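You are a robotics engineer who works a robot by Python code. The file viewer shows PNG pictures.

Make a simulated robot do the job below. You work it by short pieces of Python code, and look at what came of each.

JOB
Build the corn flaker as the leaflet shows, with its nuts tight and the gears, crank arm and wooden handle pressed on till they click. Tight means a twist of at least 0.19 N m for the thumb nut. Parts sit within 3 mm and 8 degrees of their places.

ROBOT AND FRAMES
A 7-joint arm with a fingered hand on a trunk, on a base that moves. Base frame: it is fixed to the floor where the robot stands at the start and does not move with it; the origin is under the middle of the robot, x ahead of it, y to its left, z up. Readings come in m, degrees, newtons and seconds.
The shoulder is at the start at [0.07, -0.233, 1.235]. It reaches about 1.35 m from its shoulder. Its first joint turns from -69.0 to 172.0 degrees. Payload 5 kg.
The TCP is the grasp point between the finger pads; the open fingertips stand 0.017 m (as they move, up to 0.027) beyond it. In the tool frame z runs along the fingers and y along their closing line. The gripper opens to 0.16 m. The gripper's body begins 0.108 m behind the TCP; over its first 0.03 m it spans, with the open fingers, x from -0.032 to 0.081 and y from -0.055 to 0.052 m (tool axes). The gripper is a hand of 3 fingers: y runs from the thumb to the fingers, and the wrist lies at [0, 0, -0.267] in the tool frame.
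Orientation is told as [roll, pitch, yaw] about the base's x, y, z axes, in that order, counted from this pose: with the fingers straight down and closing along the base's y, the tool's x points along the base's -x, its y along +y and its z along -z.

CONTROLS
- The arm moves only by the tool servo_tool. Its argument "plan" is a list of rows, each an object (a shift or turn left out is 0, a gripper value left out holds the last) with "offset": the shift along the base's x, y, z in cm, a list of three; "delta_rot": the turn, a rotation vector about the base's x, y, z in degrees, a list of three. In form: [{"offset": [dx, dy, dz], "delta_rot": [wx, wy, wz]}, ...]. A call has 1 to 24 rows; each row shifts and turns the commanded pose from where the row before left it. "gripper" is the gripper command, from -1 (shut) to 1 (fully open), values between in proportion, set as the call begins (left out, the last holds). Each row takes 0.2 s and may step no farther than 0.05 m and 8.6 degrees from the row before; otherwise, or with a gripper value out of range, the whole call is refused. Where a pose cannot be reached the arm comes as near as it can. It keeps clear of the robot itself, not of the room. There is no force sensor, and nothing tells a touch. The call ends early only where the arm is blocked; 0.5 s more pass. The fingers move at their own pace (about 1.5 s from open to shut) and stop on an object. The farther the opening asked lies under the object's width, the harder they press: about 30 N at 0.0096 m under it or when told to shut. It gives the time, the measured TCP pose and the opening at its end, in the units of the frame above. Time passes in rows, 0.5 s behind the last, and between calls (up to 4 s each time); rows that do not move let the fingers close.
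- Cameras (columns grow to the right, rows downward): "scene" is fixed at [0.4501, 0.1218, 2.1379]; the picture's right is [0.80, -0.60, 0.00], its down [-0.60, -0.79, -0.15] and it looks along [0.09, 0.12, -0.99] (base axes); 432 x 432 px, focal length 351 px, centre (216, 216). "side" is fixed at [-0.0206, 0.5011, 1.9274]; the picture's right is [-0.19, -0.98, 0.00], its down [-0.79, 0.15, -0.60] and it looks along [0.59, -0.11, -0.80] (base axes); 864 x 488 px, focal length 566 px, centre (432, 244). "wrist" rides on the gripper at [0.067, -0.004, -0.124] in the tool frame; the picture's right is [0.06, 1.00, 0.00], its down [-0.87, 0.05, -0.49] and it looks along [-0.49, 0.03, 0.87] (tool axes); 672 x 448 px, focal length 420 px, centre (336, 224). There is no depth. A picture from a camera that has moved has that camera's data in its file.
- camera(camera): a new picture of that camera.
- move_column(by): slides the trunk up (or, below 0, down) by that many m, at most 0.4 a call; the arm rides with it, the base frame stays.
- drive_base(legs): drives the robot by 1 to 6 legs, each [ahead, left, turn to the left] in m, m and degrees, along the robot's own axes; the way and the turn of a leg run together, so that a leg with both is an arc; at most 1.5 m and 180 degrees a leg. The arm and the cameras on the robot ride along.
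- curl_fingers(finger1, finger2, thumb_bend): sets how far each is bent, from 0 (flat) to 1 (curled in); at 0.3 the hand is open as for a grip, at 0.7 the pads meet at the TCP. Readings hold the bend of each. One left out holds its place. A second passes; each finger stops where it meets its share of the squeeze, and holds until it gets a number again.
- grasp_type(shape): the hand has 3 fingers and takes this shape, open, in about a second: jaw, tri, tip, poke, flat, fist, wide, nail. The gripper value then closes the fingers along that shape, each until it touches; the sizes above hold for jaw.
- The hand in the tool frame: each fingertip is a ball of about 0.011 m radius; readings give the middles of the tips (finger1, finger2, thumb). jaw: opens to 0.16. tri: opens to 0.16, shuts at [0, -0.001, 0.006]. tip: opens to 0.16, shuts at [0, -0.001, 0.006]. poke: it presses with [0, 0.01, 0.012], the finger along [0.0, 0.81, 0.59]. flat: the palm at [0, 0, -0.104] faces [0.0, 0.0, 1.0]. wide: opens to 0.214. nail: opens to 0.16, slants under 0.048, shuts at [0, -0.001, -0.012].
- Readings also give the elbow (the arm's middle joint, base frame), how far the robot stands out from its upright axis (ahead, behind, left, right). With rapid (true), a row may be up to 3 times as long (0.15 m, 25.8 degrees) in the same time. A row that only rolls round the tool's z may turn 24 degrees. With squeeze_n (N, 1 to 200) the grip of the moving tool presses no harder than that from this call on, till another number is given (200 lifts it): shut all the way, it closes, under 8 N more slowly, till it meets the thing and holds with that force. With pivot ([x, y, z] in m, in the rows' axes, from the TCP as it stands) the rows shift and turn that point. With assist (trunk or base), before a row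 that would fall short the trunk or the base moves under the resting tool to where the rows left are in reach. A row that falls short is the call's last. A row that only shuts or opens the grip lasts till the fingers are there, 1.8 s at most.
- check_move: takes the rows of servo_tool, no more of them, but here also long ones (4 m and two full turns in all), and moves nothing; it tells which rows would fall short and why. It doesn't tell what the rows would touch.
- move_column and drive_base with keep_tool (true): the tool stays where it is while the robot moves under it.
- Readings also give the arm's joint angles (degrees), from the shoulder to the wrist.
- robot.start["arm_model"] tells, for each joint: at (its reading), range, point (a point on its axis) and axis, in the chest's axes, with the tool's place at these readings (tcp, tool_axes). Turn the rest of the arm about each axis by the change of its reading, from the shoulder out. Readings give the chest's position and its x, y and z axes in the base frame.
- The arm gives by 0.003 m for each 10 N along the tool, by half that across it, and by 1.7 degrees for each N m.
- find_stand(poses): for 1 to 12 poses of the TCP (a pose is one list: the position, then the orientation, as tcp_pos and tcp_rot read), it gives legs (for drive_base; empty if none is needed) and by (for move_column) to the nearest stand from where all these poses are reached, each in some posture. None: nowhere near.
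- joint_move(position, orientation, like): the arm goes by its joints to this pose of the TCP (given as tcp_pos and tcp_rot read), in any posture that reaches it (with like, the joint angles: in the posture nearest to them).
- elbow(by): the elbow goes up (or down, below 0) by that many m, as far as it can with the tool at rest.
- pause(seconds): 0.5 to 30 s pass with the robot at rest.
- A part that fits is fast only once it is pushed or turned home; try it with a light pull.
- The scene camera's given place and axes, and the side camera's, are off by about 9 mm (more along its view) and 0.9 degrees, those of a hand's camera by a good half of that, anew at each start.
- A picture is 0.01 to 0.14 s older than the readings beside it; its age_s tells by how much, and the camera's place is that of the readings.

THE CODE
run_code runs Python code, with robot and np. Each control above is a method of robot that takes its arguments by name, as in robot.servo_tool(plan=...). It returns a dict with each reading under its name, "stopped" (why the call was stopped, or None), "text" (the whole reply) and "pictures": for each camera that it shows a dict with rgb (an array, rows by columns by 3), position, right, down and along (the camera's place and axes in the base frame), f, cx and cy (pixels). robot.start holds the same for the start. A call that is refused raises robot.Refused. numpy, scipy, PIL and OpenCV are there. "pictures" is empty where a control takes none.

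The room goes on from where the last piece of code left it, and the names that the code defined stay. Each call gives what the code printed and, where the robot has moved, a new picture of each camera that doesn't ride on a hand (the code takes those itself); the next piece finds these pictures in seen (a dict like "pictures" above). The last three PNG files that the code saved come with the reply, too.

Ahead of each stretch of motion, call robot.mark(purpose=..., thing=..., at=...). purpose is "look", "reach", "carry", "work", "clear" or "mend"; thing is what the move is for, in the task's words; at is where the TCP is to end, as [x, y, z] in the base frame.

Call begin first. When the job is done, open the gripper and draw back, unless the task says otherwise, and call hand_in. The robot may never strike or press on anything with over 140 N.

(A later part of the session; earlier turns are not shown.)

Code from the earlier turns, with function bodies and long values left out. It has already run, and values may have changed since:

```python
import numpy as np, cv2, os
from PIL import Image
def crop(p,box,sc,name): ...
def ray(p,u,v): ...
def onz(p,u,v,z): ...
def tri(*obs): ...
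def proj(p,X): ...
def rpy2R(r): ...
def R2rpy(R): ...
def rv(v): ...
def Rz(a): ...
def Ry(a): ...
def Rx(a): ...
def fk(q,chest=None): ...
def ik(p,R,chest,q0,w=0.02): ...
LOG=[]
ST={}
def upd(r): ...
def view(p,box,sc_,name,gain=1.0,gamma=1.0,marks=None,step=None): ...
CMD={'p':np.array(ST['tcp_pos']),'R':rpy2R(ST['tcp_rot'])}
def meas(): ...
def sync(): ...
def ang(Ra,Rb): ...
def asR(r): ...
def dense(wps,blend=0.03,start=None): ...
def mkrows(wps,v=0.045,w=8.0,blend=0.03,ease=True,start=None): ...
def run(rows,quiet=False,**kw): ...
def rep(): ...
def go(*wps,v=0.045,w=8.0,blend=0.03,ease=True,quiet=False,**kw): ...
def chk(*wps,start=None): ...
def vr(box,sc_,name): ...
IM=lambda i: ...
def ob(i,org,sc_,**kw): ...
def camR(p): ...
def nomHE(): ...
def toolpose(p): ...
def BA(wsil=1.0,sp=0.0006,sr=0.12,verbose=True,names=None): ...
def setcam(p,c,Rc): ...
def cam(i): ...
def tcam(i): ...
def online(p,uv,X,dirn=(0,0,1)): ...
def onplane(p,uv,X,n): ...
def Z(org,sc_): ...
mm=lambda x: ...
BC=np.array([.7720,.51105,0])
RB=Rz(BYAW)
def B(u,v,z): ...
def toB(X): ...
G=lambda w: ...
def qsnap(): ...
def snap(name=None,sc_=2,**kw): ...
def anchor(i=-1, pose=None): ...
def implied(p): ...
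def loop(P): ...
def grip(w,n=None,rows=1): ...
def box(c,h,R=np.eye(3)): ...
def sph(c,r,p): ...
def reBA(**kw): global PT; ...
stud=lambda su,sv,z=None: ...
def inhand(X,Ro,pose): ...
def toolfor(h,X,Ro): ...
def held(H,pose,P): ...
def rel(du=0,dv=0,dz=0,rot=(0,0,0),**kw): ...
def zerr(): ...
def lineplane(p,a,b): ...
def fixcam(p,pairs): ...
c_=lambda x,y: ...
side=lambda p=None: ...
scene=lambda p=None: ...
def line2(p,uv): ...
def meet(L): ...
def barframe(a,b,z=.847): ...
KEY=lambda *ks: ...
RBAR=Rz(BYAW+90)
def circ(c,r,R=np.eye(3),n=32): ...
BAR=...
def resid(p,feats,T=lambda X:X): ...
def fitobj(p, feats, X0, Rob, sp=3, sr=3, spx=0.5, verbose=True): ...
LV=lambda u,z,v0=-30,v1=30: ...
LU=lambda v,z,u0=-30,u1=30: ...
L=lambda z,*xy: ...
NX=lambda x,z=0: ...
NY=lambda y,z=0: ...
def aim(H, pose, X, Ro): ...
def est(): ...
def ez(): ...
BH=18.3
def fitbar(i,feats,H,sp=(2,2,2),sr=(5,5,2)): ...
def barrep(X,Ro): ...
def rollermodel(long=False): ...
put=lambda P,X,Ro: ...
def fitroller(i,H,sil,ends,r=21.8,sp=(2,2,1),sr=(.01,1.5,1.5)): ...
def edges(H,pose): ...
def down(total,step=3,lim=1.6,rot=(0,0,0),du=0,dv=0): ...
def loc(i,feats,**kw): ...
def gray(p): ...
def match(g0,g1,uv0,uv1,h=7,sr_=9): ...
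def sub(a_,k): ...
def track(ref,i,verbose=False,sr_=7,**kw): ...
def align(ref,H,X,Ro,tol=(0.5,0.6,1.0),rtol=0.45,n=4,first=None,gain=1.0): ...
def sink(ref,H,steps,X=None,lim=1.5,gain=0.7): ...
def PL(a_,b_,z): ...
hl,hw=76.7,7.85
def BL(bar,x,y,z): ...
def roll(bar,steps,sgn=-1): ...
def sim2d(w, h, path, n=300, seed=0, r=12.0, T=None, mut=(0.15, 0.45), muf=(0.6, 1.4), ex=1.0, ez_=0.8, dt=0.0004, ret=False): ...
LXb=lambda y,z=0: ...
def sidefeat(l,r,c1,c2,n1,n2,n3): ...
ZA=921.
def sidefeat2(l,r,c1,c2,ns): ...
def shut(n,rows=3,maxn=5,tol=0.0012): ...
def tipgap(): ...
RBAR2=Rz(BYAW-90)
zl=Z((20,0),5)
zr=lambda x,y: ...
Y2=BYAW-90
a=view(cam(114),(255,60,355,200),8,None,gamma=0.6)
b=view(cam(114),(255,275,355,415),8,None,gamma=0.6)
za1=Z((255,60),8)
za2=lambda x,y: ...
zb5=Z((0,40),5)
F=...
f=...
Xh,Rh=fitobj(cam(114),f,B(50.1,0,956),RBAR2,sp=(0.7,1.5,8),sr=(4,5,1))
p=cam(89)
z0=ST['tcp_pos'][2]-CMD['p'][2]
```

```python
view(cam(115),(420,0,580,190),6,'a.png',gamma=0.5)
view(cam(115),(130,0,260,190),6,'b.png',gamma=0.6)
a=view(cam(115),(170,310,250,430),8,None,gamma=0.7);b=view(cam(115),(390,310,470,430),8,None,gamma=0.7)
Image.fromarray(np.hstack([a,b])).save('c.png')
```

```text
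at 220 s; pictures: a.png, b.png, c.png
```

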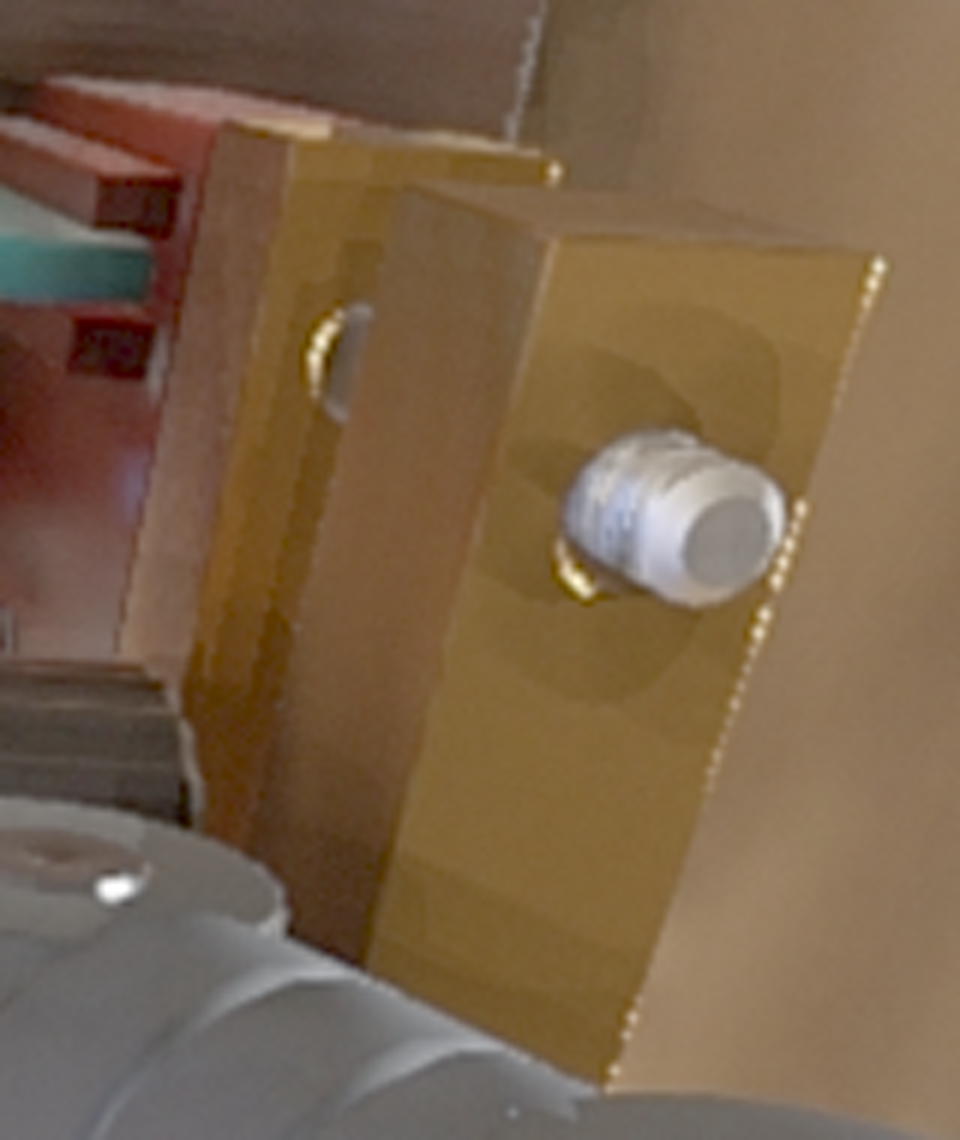

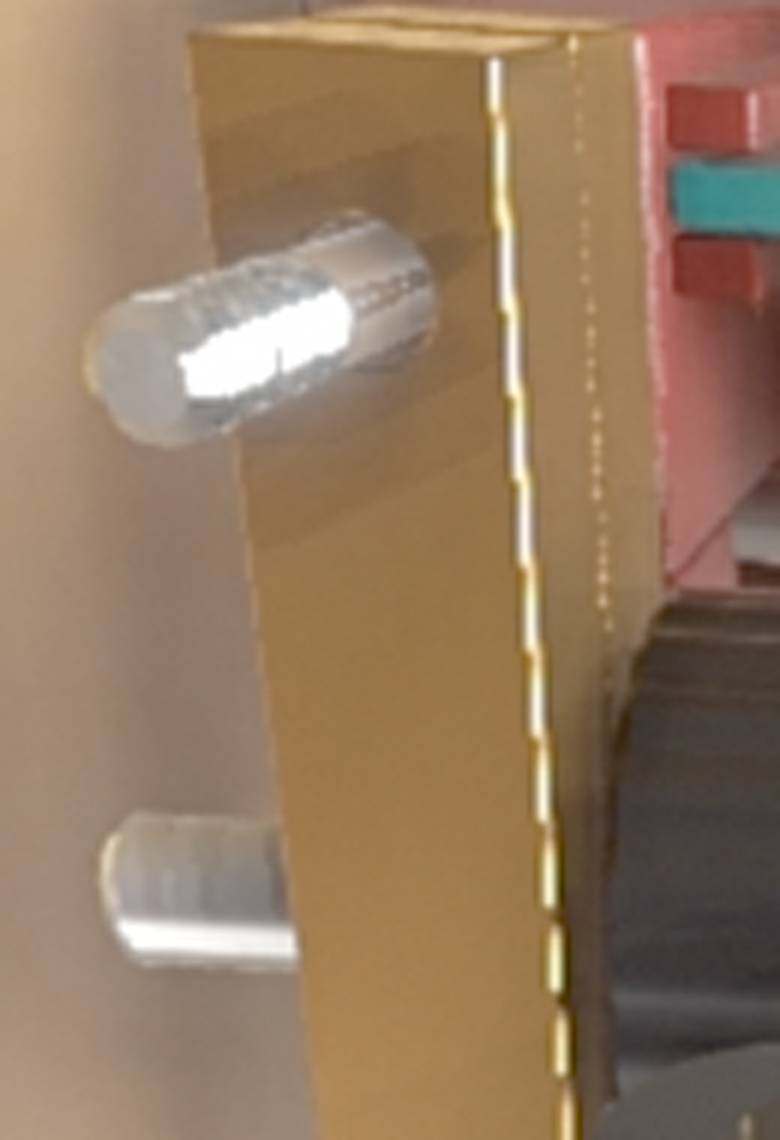

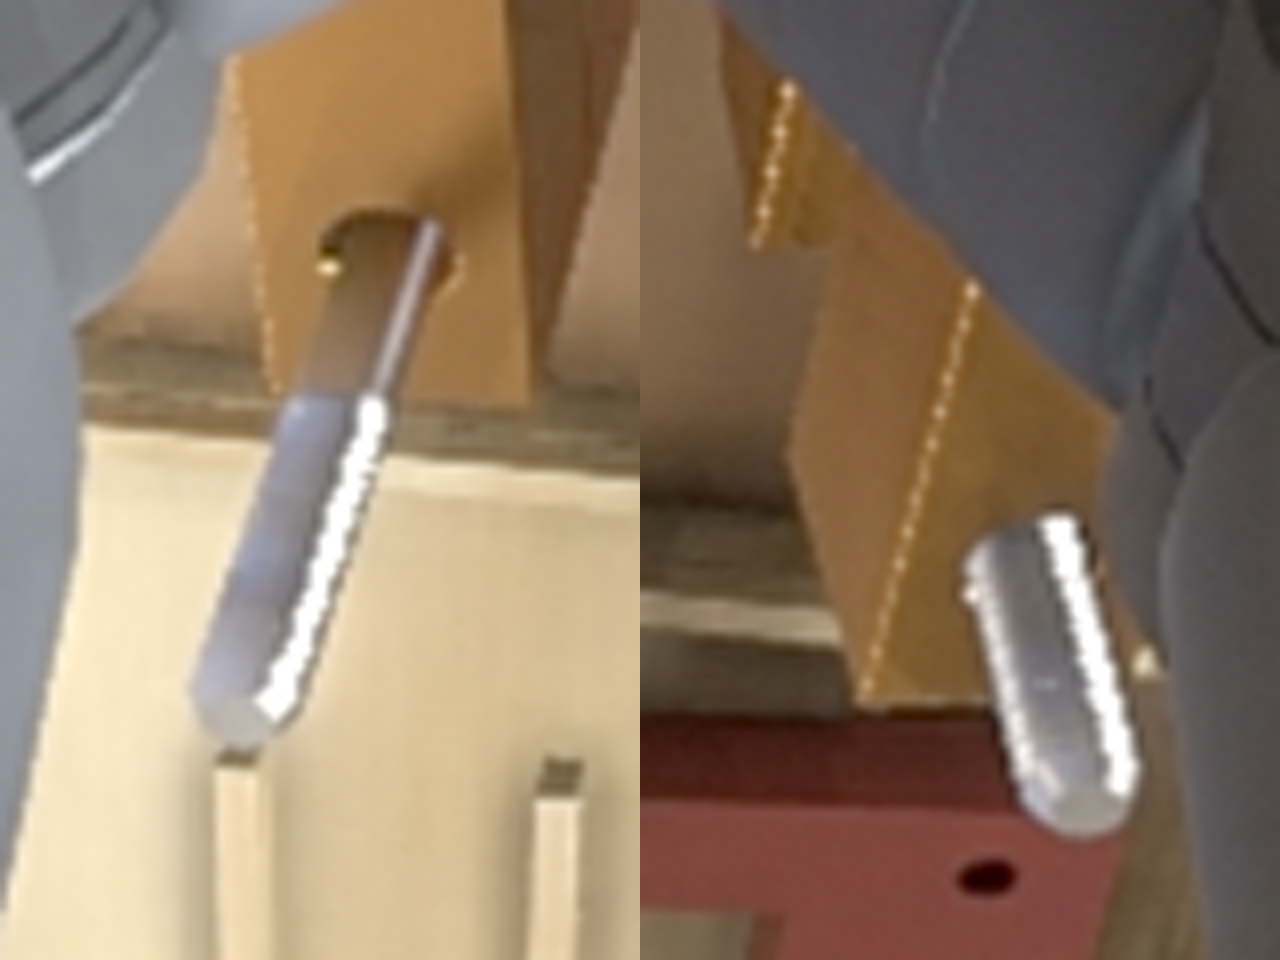

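```python
zA=Z((420,0),6);zB=Z((130,0),6);zC=Z((170,310),8);zD=lambda x,y:Z((390,310),8)(x-640,y)
F=[(stud(1,1),zA(729,542)),(stud(-1,1),zB(143,378)),(stud(-1,-1),zC(235,722)),(stud(1,-1),zD(1080,808))]
ps=loc(115,F);p=cam(115)
f=[((-hl,-hw,0),zA(550,238)),((-hl,hw,0),zA(888,256)),((-hl,-hw,-BH),zA(407,185)),(LXb(-hw),zA(365,965)),(LXb(hw),zA(612,1090)),(LXb(-hw,-BH),zA(248,830)),((hl,-hw,0),zD(862,708)),((hl,-hw,-BH),zD(790,455))]
Xh,Rh=fitobj(p,f,B(50.1,0,957),RBAR2,sp=(1.5,1.5,8),sr=(4,5,1));barrep(Xh,Rh)
print('front bottom edge',[toB(Xh+Rh@np.array([x,-hw,-BH])/1000).tolist() for x in(-28.6,-17,17,28.6)])
print('dark tip',toB(onz(p,*zB(99,880),.9245)))
print('roller rear end',toB(onz(p,*zA(200,800),.938)),toB(onz(p,*zA(165,680),.926)),'front end',toB(onz(p,*zB(605,900),.941)))
print('lower rear bar corner',toB(onz(p,*zA(290,142),.9208)),toB(onz(p,*zA(560,160),.9208)))
print('front upper bar corners',toB(onz(p,*zB(190,33),.9391)),toB(onz(p,*zB(497,56),.9391)),toB(onz(p,*zC(528,405),.9391)))
```

```text
loc 115 corr [-0.88  0.64 -1.84  0.01 -0.    0.29] res [-0.2  0.1 -0.2 -0.1  0.4 -0.   0.2  0. ]
fit corr [ 1.39  1.09 -0.84 -3.85  2.35  0.27] res [ 0.8 -0.  -0.4  0.4 -0.6 -0.6 -0.4 -0.   0.8 -0.3  0.4  0.3 -0.3]
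holes top [[51.0, 63.0, 958.8], [51.4, -65.7, 953.5]] bottom [[49.7, 63.7, 940.6], [50.2, -65.0, 935.3]] rot [  -6.03    3.68 -179.59]
front bottom edge [[42.0, 27.9, 939.6], [42.1, 16.3, 939.1], [42.2, -17.7, 937.7], [42.2, -29.3, 937.3]]
dark tip [-75.3  25.  924.5]
roller rear end [ 39.2  42.3 938. ] [ 39.2  46.2 926. ] front end [-38.6  31.9 941. ]
lower rear bar corner [ 41.7  76.4 920.8] [ 57.6  76.5 920.8]
front upper bar corners [-57.5  75.8 939.1] [-42.1  75.8 939.1] [-42.3 -74.7 939.1]
at 220 s; pictures: none, as the robot has not moved
```

```python
def oncyl(p,uv,v0,r=21.6,z0=921.):
    o,d=ray(p,*uv);o=(o-BC)@RB*1000;d=d@RB
    a=d[1]**2+d[2]**2;b=2*((o[1]-v0)*d[1]+(o[2]-z0)*d[2]);c=(o[1]-v0)**2+(o[2]-z0)**2-r*r;D=b*b-4*a*c
    t=(-b-np.sqrt(max(D,0)))/(2*a);return np.round(o+t*d,1)
print('115 rear',[oncyl(p,zA(*a_),23).tolist() for a_ in[(203,800),(190,740),(170,690)]])
print('115 front',[oncyl(p,zB(*a_),23).tolist() for a_ in[(605,900),(612,780),(640,660),(615,1080)]])
q=cam(89);zl_=Z((60,0),5)
print('89 dark rear',[oncyl(q,zl_(*a_),23).tolist() for a_ in[(340,840),(355,730),(350,950)]],'silver rear',[oncyl(q,zl_(*a_),-23).tolist() for a_ in[(247,280),(255,400),(280,150)]])
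q=cam(111)
print('111 dark front',[oncyl(q,zl(*a_),23).tolist() for a_ in[(408,300),(415,420),(425,160)]],'silver front',[oncyl(q,zl(*a_),-23).tolist() for a_ in[(527,880),(535,740)]])
print('111 dark rear',[oncyl(q,zr(*a_),23).tolist() for a_ in[(930,320),(922,520)]],'silver rear',[oncyl(q,zr(*a_),-23).tolist() for a_ in[(910,790)]])
print(mm(ST['fingertips']).tolist())
view(p,(420,90,480,150),14,'a.png',gamma=0.45,marks=[np.array([B(u_,23+21.6*np.cos(t),921+21.6*np.sin(t)) for t in np.linspace(0,np.pi,40)]) for u_ in(39.7,42.25)]);
```

```text
115 rear [[40.9, 40.9, 933.1], [40.8, 43.3, 928.5], [40.8, 44.6, 921.7]]
115 front [[-38.7, 31.8, 940.7], [-38.8, 37.8, 936.7], [-38.5, 43.0, 929.2], [-38.3, 21.2, 942.5]]
89 dark rear [[41.0, 13.5, 940.4], [41.0, 5.6, 933.8], [41.0, 23.4, 942.6]] silver rear [[40.0, -33.6, 939.8], [39.9, -25.0, 942.5], [39.6, -42.1, 931.2]]
111 dark front [[-38.5, 32.7, 940.3], [-38.9, 24.5, 942.5], [-38.7, 41.1, 932.8]] silver front [[-39.4, -15.2, 941.1], [-39.8, -5.4, 933.6]]
111 dark rear [[41.1, 36.0, 938.3], [41.2, 22.0, 942.6]] silver rear [[40.7, -5.2, 933.2]]
[[15.0, 5.4, 4.5], [-15.0, 5.0, 4.8], [-0.1, -4.5, 2.6]]
at 220 s; pictures: a.png
```

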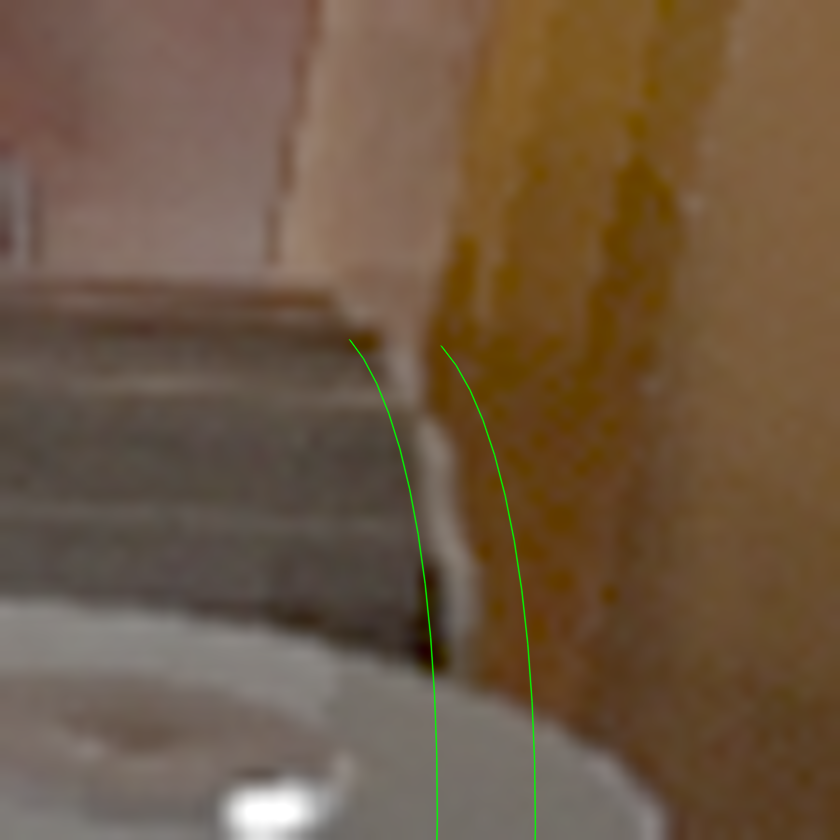

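```python
CMD['p'],CMD['R']=toolpose(LOG[115])
robot.mark(purpose='mend',thing='upper bar (rear)',at=B(60,55,950).tolist())
go((B(0,23,980),Y2),v=0.02,ease=False,quiet=True)
go((B(25,40,993),Y2),(B(51.5,54,990),Y2),(B(51.5,55,975),Y2),v=0.025,blend=0.01,gripper=G(0.030))
print(tipgap())
assert tipgap()>0.048
go((B(51.5,55,950),Y2),v=0.012)
i=snap('w0.png',2,marks=put(BAR[:3],B(50.1,0,939.1),RBAR))
if abs(ST['tcp_pos'][2]-CMD['p'][2])<0.0025:
    rel(8.5,0,0,v=0.003,ease=False)
    i=snap('w.png',2,marks=put(BAR[:3],B(50.1,0,939.1),RBAR))
```

```text
t 222.9 tcp [0.8133 0.5756 0.9742] [0.0, 0.0, -79.9] err mm [ 0.3  1.3 -0.8] deg [-0.    0.   -0.04] w 0.0305 q [112.3, -5.6, -114.1, 73.4, -70.9, 28.5, 159.1]
0.05205
t 224.2 tcp [0.812  0.5745 0.95  ] [-0.1, 0.0, -79.9] err mm [-1.   0.2  0. ] deg [-0.02  0.1  -0.04] w 0.0305 q [111.0, -5.6, -115.0, 74.1, -69.3, 27.2, 160.0]
snap 116 pose [811.9 574.2 949.5] [ -0.07   0.03 -79.94] vs cmd [-1.1 -0.1 -0.5] [ 0.02  0.07 -0.08]
t 225.2 tcp [0.8201 0.5754 0.9495] [-0.1, 0.0, -79.9] err mm [-1.3 -0.4 -0.5] deg [-0.02  0.1  -0.04] w 0.0309 q [110.8, -6.1, -115.4, 72.4, -69.5, 27.7, 158.9]
snap 117 pose [819.6 575.8 949.5] [ -0.09   0.06 -79.88] vs cmd [-1.8  0.  -0.5] [ 0.05  0.1  -0.02]
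at 225 s; pictures: scene, side, w0.png, w.png
```

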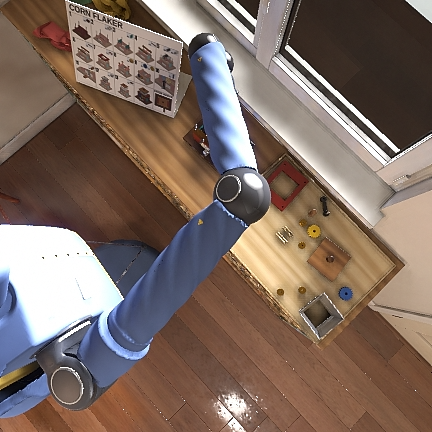

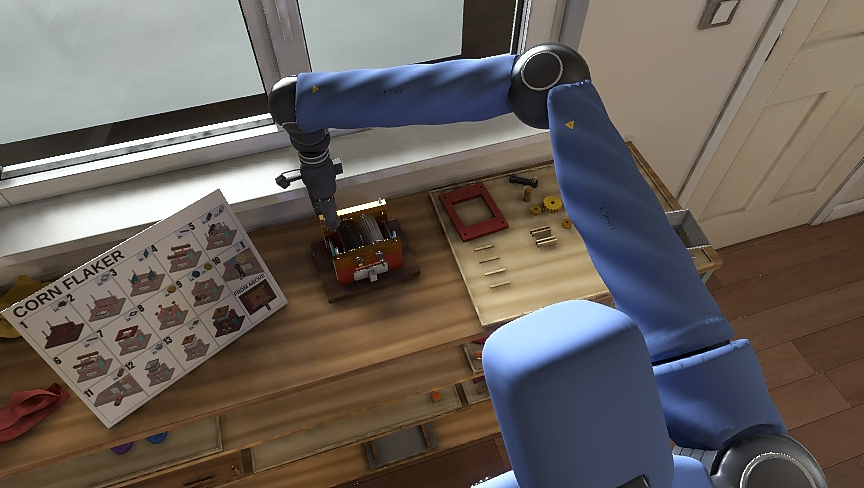

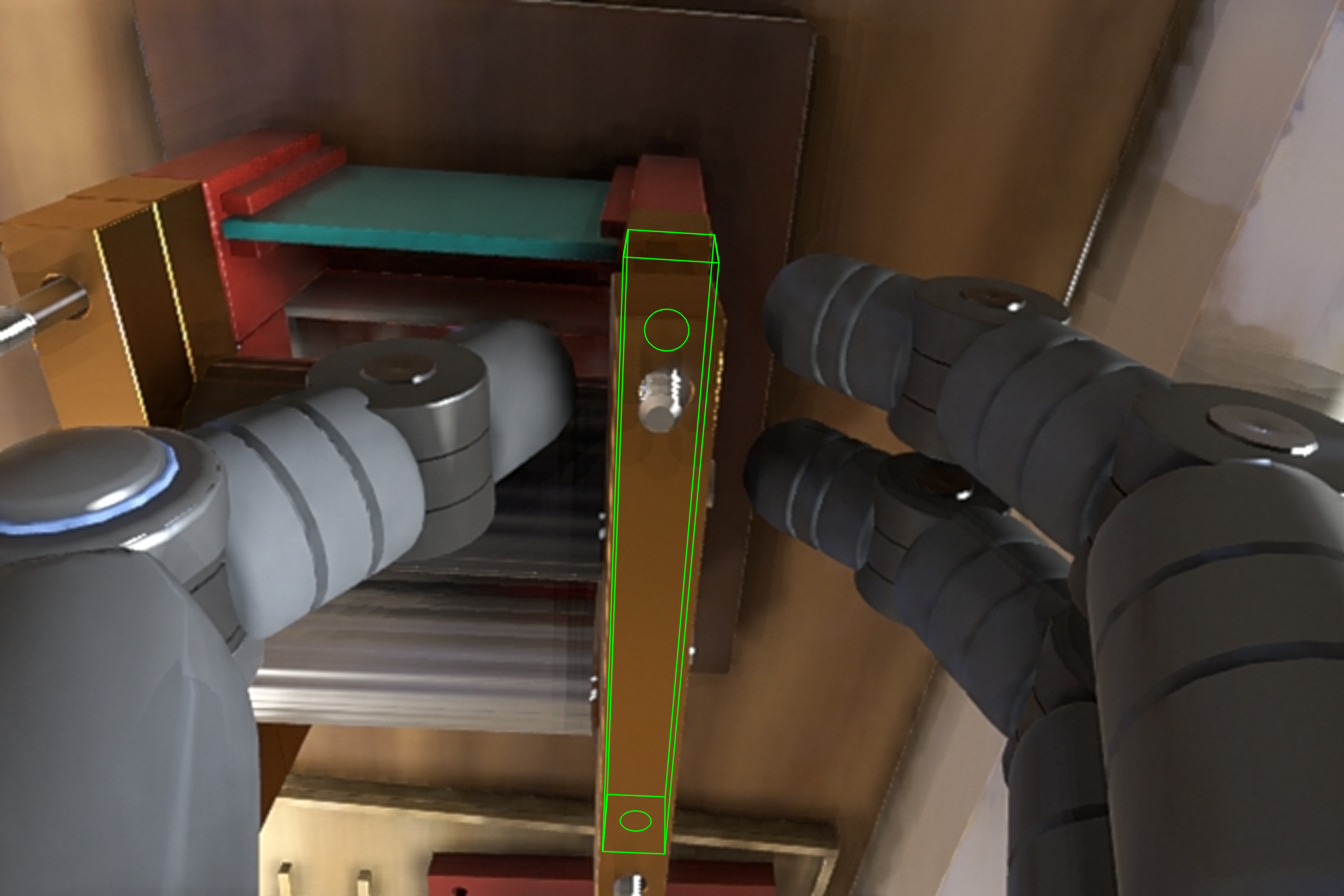

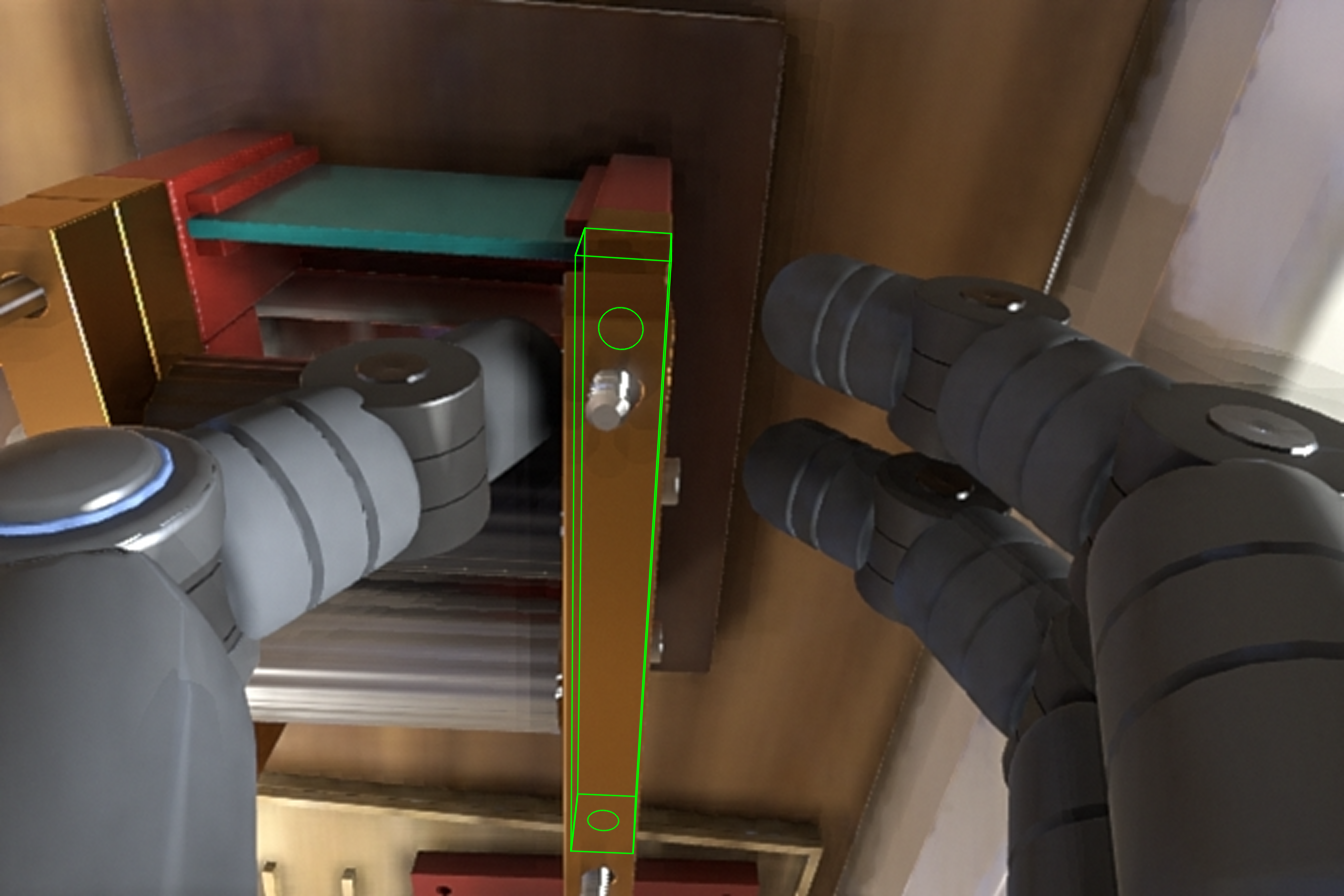

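```python
a=view(cam(116),(280,120,380,300),6,None,gamma=0.55);b=view(cam(117),(255,120,355,300),6,None,gamma=0.55)
Image.fromarray(np.hstack([a,b])).save('a.png')
a=view(cam(116),(270,290,370,448),6,None,gamma=0.55);b=view(cam(117),(255,290,355,448),6,None,gamma=0.55)
Image.fromarray(np.hstack([a,b])).save('b.png')
```

```text
at 225 s; pictures: a.png, b.png
```

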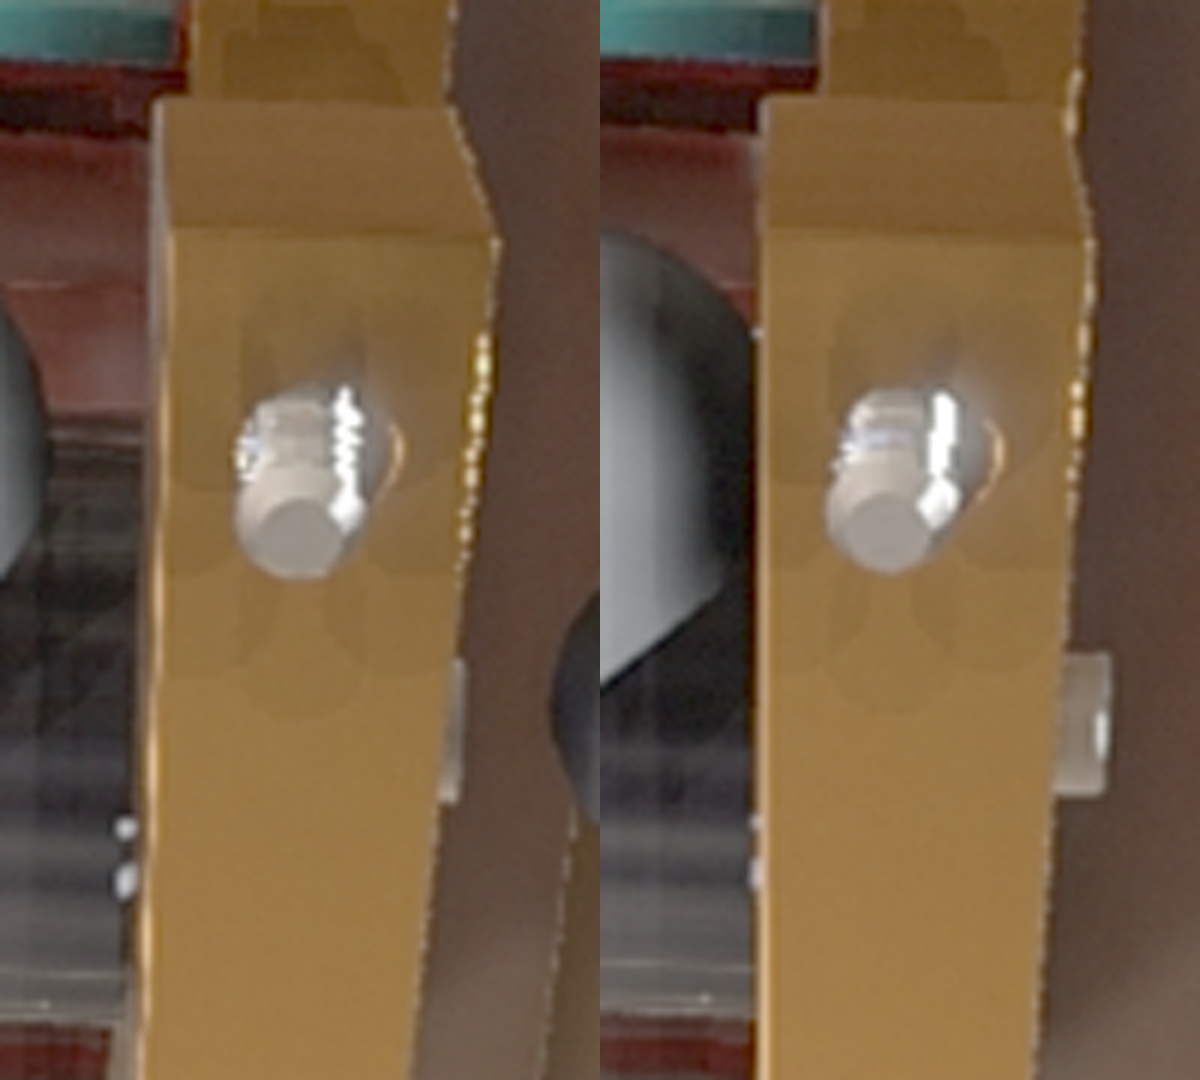

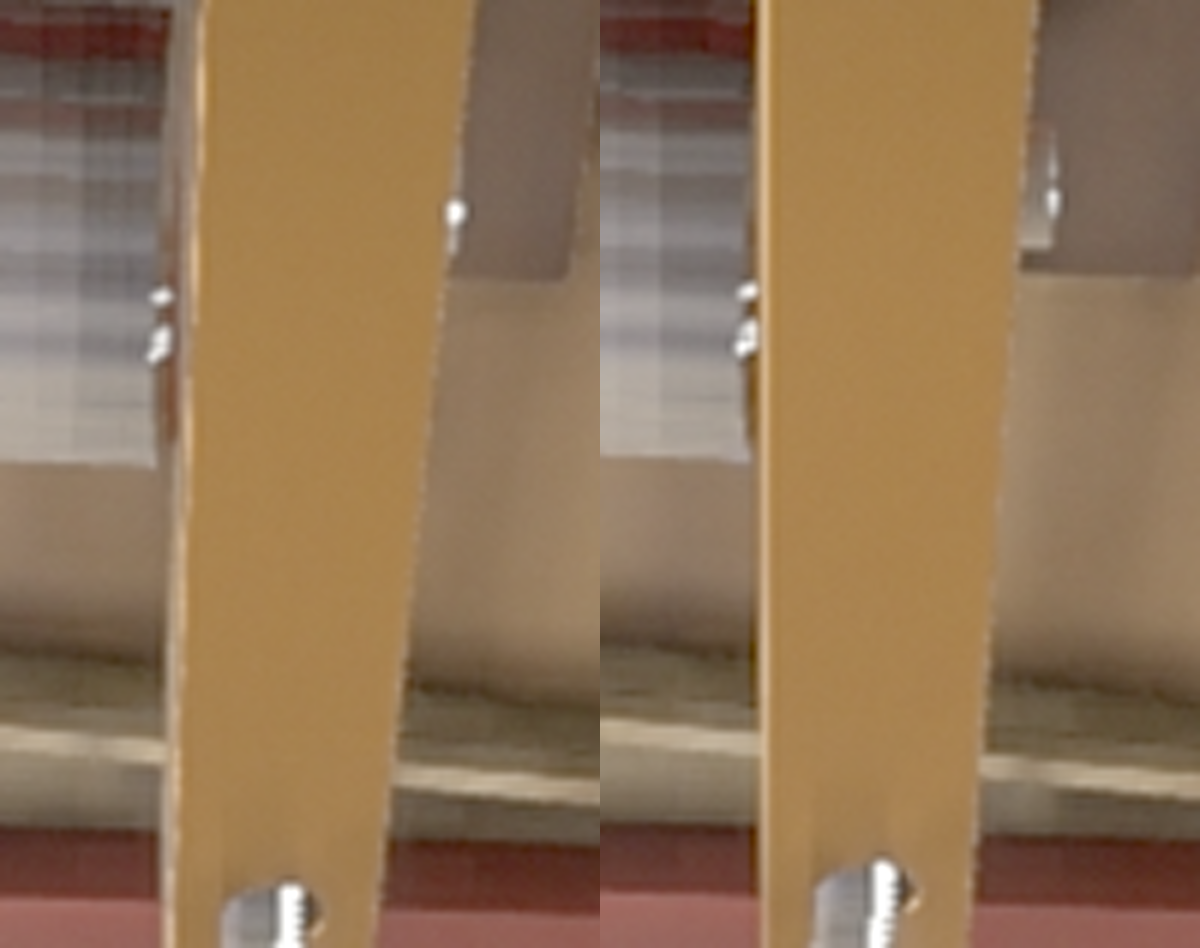

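```python
robot.mark(purpose='mend',thing='upper bar (rear)',at=B(50.3,57,944).tolist())
go((B(53,56,952),Y2),(B(50.8,57,957.5),Y2),v=0.007,blend=0.003)
i=snap('w0.png',2,marks=put(BAR[:3],B(50.1,0,939.1),RBAR))
```

```text
t 226.0 tcp [0.8106 0.5756 0.9574] [0.0, 0.0, -79.9] err mm [-1.4 -0.5 -0.1] deg [-0.    0.   -0.04] w 0.0302 q [111.3, -5.6, -114.4, 74.0, -70.0, 27.3, 159.9]
snap 118 pose [811.  575.9 956.9] [  0.04   0.08 -79.89] vs cmd [-1.  -0.2 -0.6] [ 0.09 -0.02 -0.03]
at 226 s; pictures: scene, side, w0.png
```

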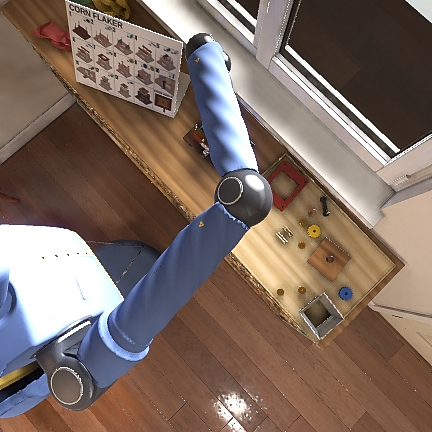

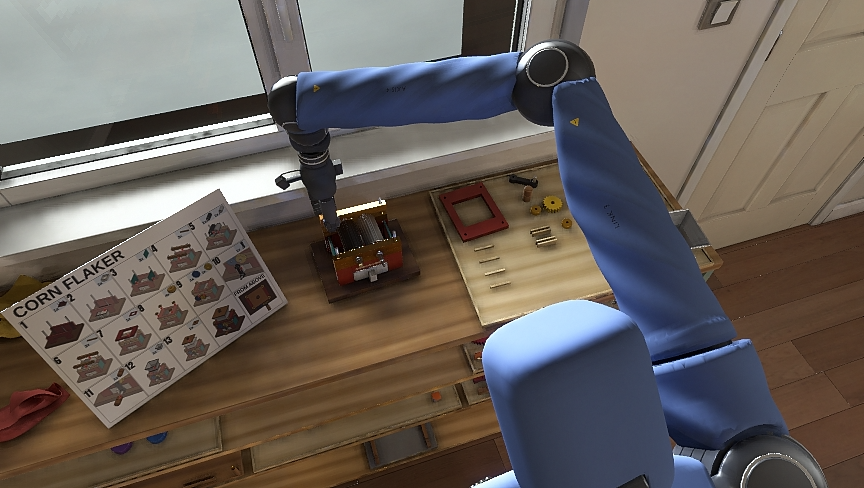

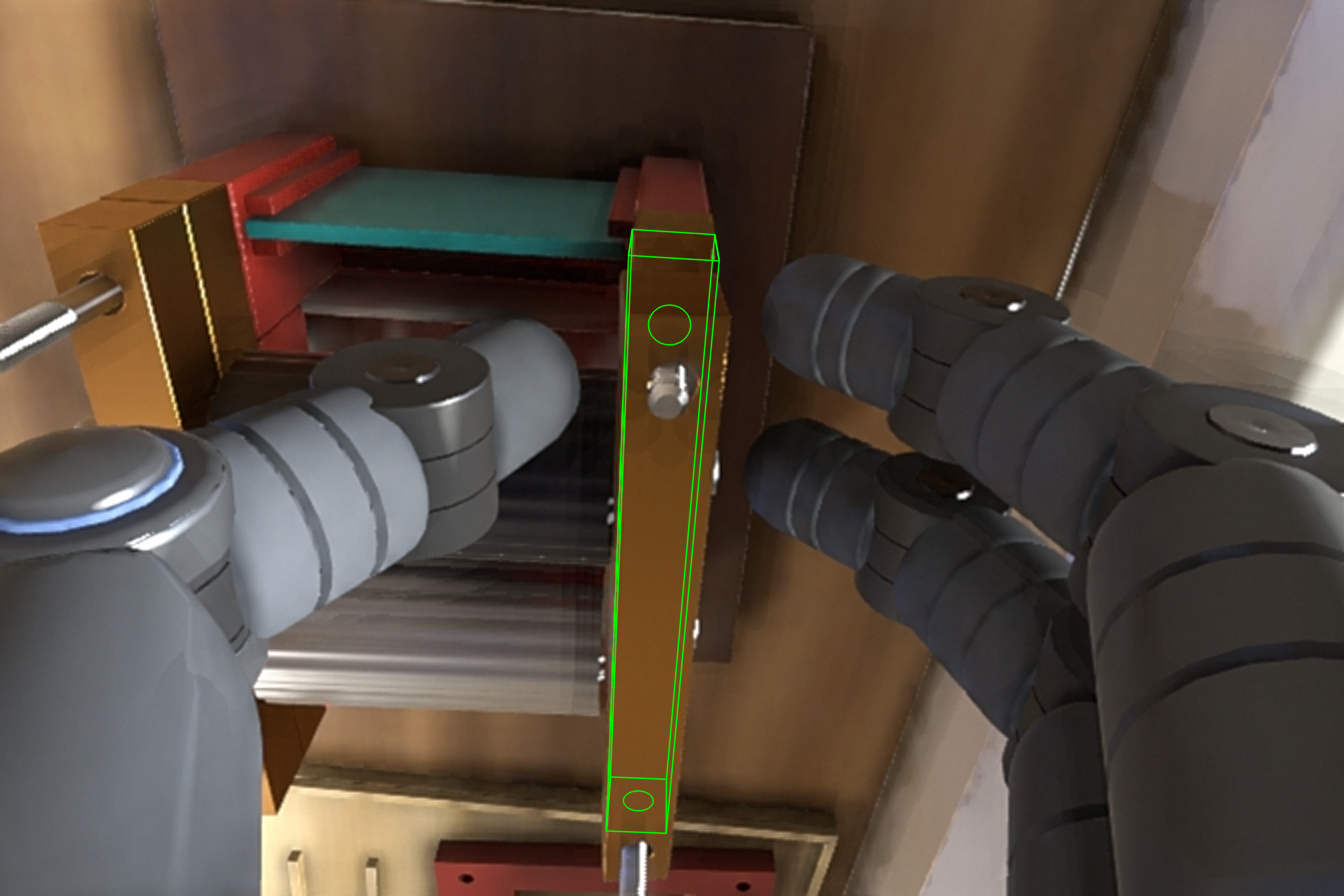

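```python
run([{'offset':[0,0,0]}]*3,gripper=-1,squeeze_n=25);print(mm(ST['fingertips']).tolist())
i=snap('w0.png',2)
rel(0.7,0,0,rot=(0,-4,0),w=2,ease=False,quiet=True)
rel(0,0,-6,v=0.003,ease=False)
i=snap('w.png',2,marks=put(BAR[:3],B(50.1,0,939.1),RBAR))
```

```text
t 227.6 tcp [0.8107 0.5758 0.956 ] [-0.1, 0.0, -79.9] err mm [-1.3 -0.3 -1.5] deg [-0.02  0.1  -0.04] w 0.0129 q [111.2, -5.6, -114.4, 74.0, -70.0, 27.3, 159.9]
[[14.6, 16.2, 4.9], [-15.7, 15.7, 5.9], [-0.1, -15.5, 3.8]]
snap 119 pose [810.5 576.4 956.6] [ -0.09   0.06 -79.89] vs cmd [-1.5  0.3 -0.9] [ 0.05  0.1  -0.03]
t 229.5 tcp [0.811  0.5763 0.9496] [4.0, 0.3, -79.9] err mm [-1.7  0.1 -1.9] deg [ 0.3   0.05 -0.04] w 0.0131 q [111.7, -4.3, -114.4, 78.0, -67.2, 22.5, 163.3]
snap 120 pose [811.4 576.4 950. ] [  4.     0.27 -79.89] vs cmd [-1.3  0.2 -1.5] [ 0.27  0.05 -0.03]
at 230 s; pictures: scene, side, w0.png, w.png
```

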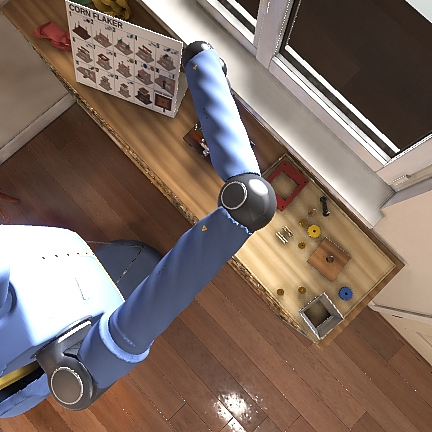

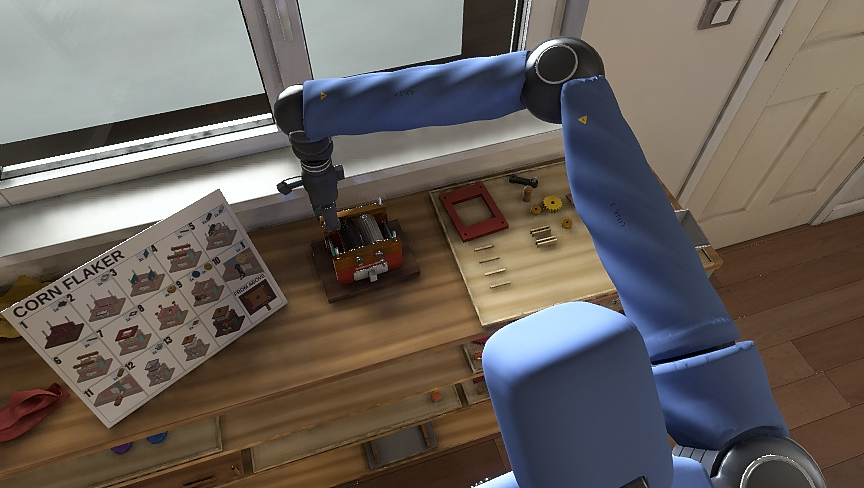

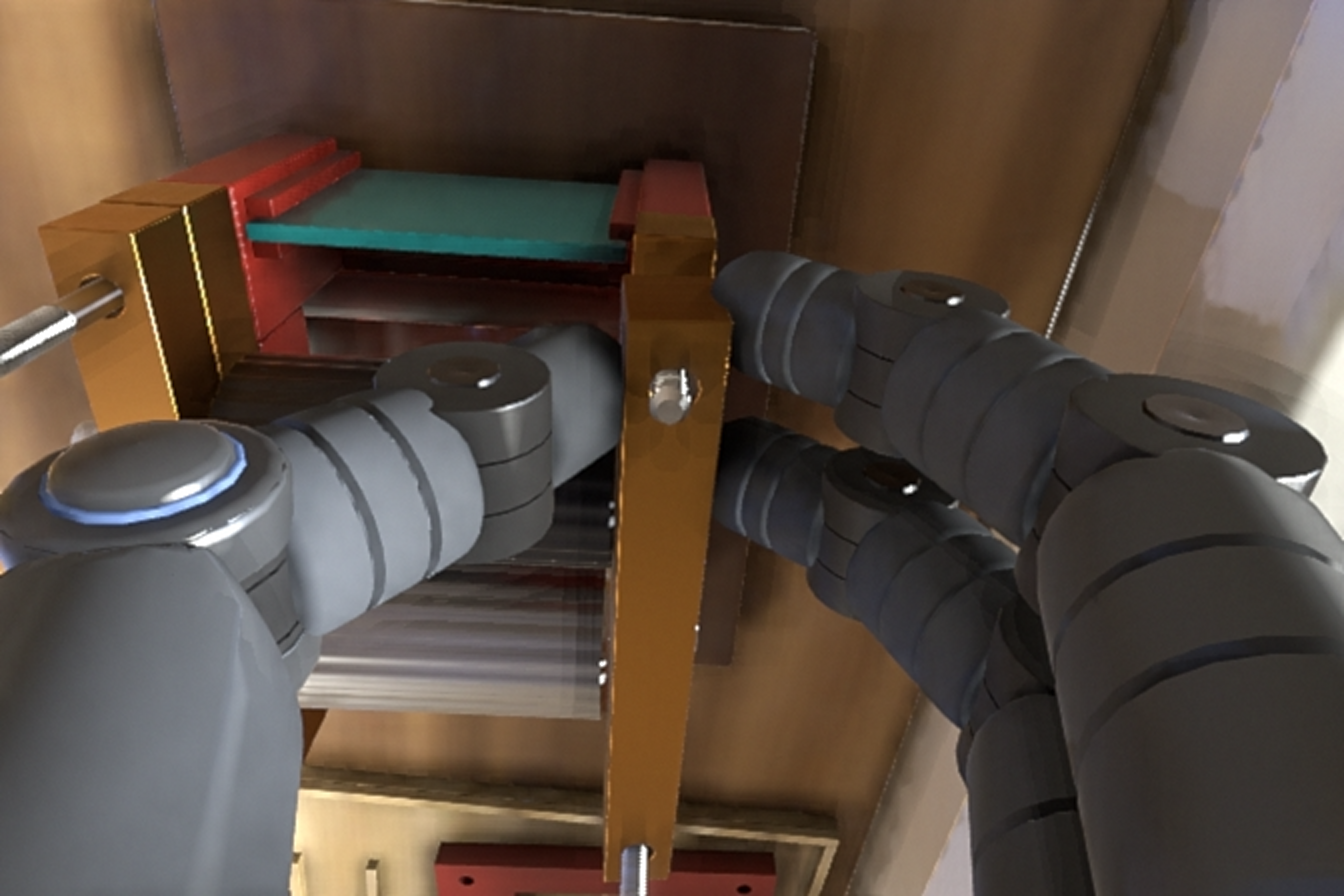

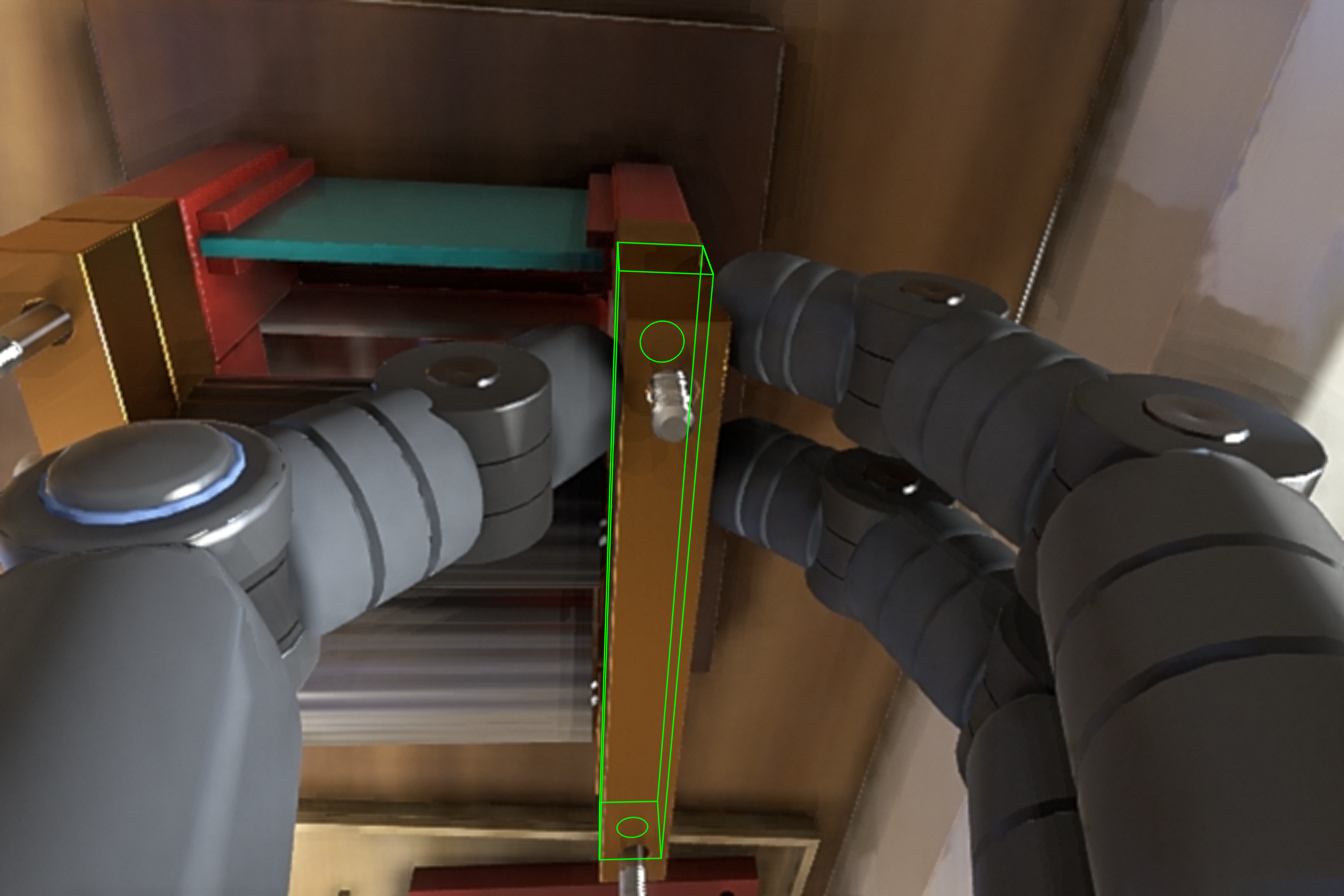

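```python
rel(0,0.8,-8.5,rot=(-2.5,0,0),v=0.003,w=1,ease=False)
robot.mark(purpose='clear',thing='upper bar (rear)',at=B(50,57,1000).tolist())
run([{'offset':[0,0,0]}],gripper=G(0.028),squeeze_n=200)
i=snap('w.png',2,marks=put(BAR[:3],B(50.1,0,939.1),RBAR))
```

```text
t 230.6 tcp [0.8114 0.5767 0.9411] [4.4, -2.3, -80.0] err mm [-1.1 -0.3 -1.9] deg [ 0.27 -0.36 -0.12] w 0.0131 q [111.7, -6.0, -115.5, 77.2, -68.5, 22.0, 163.3]
t 231.7 tcp [0.8115 0.5761 0.9425] [4.3, -2.4, -79.9] err mm [-1.  -0.9 -0.5] deg [ 0.15 -0.28 -0.03] w 0.0279 q [111.8, -6.2, -115.5, 77.0, -68.6, 22.1, 163.2]
snap 121 pose [811.8 577.  942.6] [  4.3   -2.36 -79.93] vs cmd [-0.8  0.  -0.4] [ 0.19 -0.27 -0.06]
at 232 s; pictures: scene, side, w.png
```

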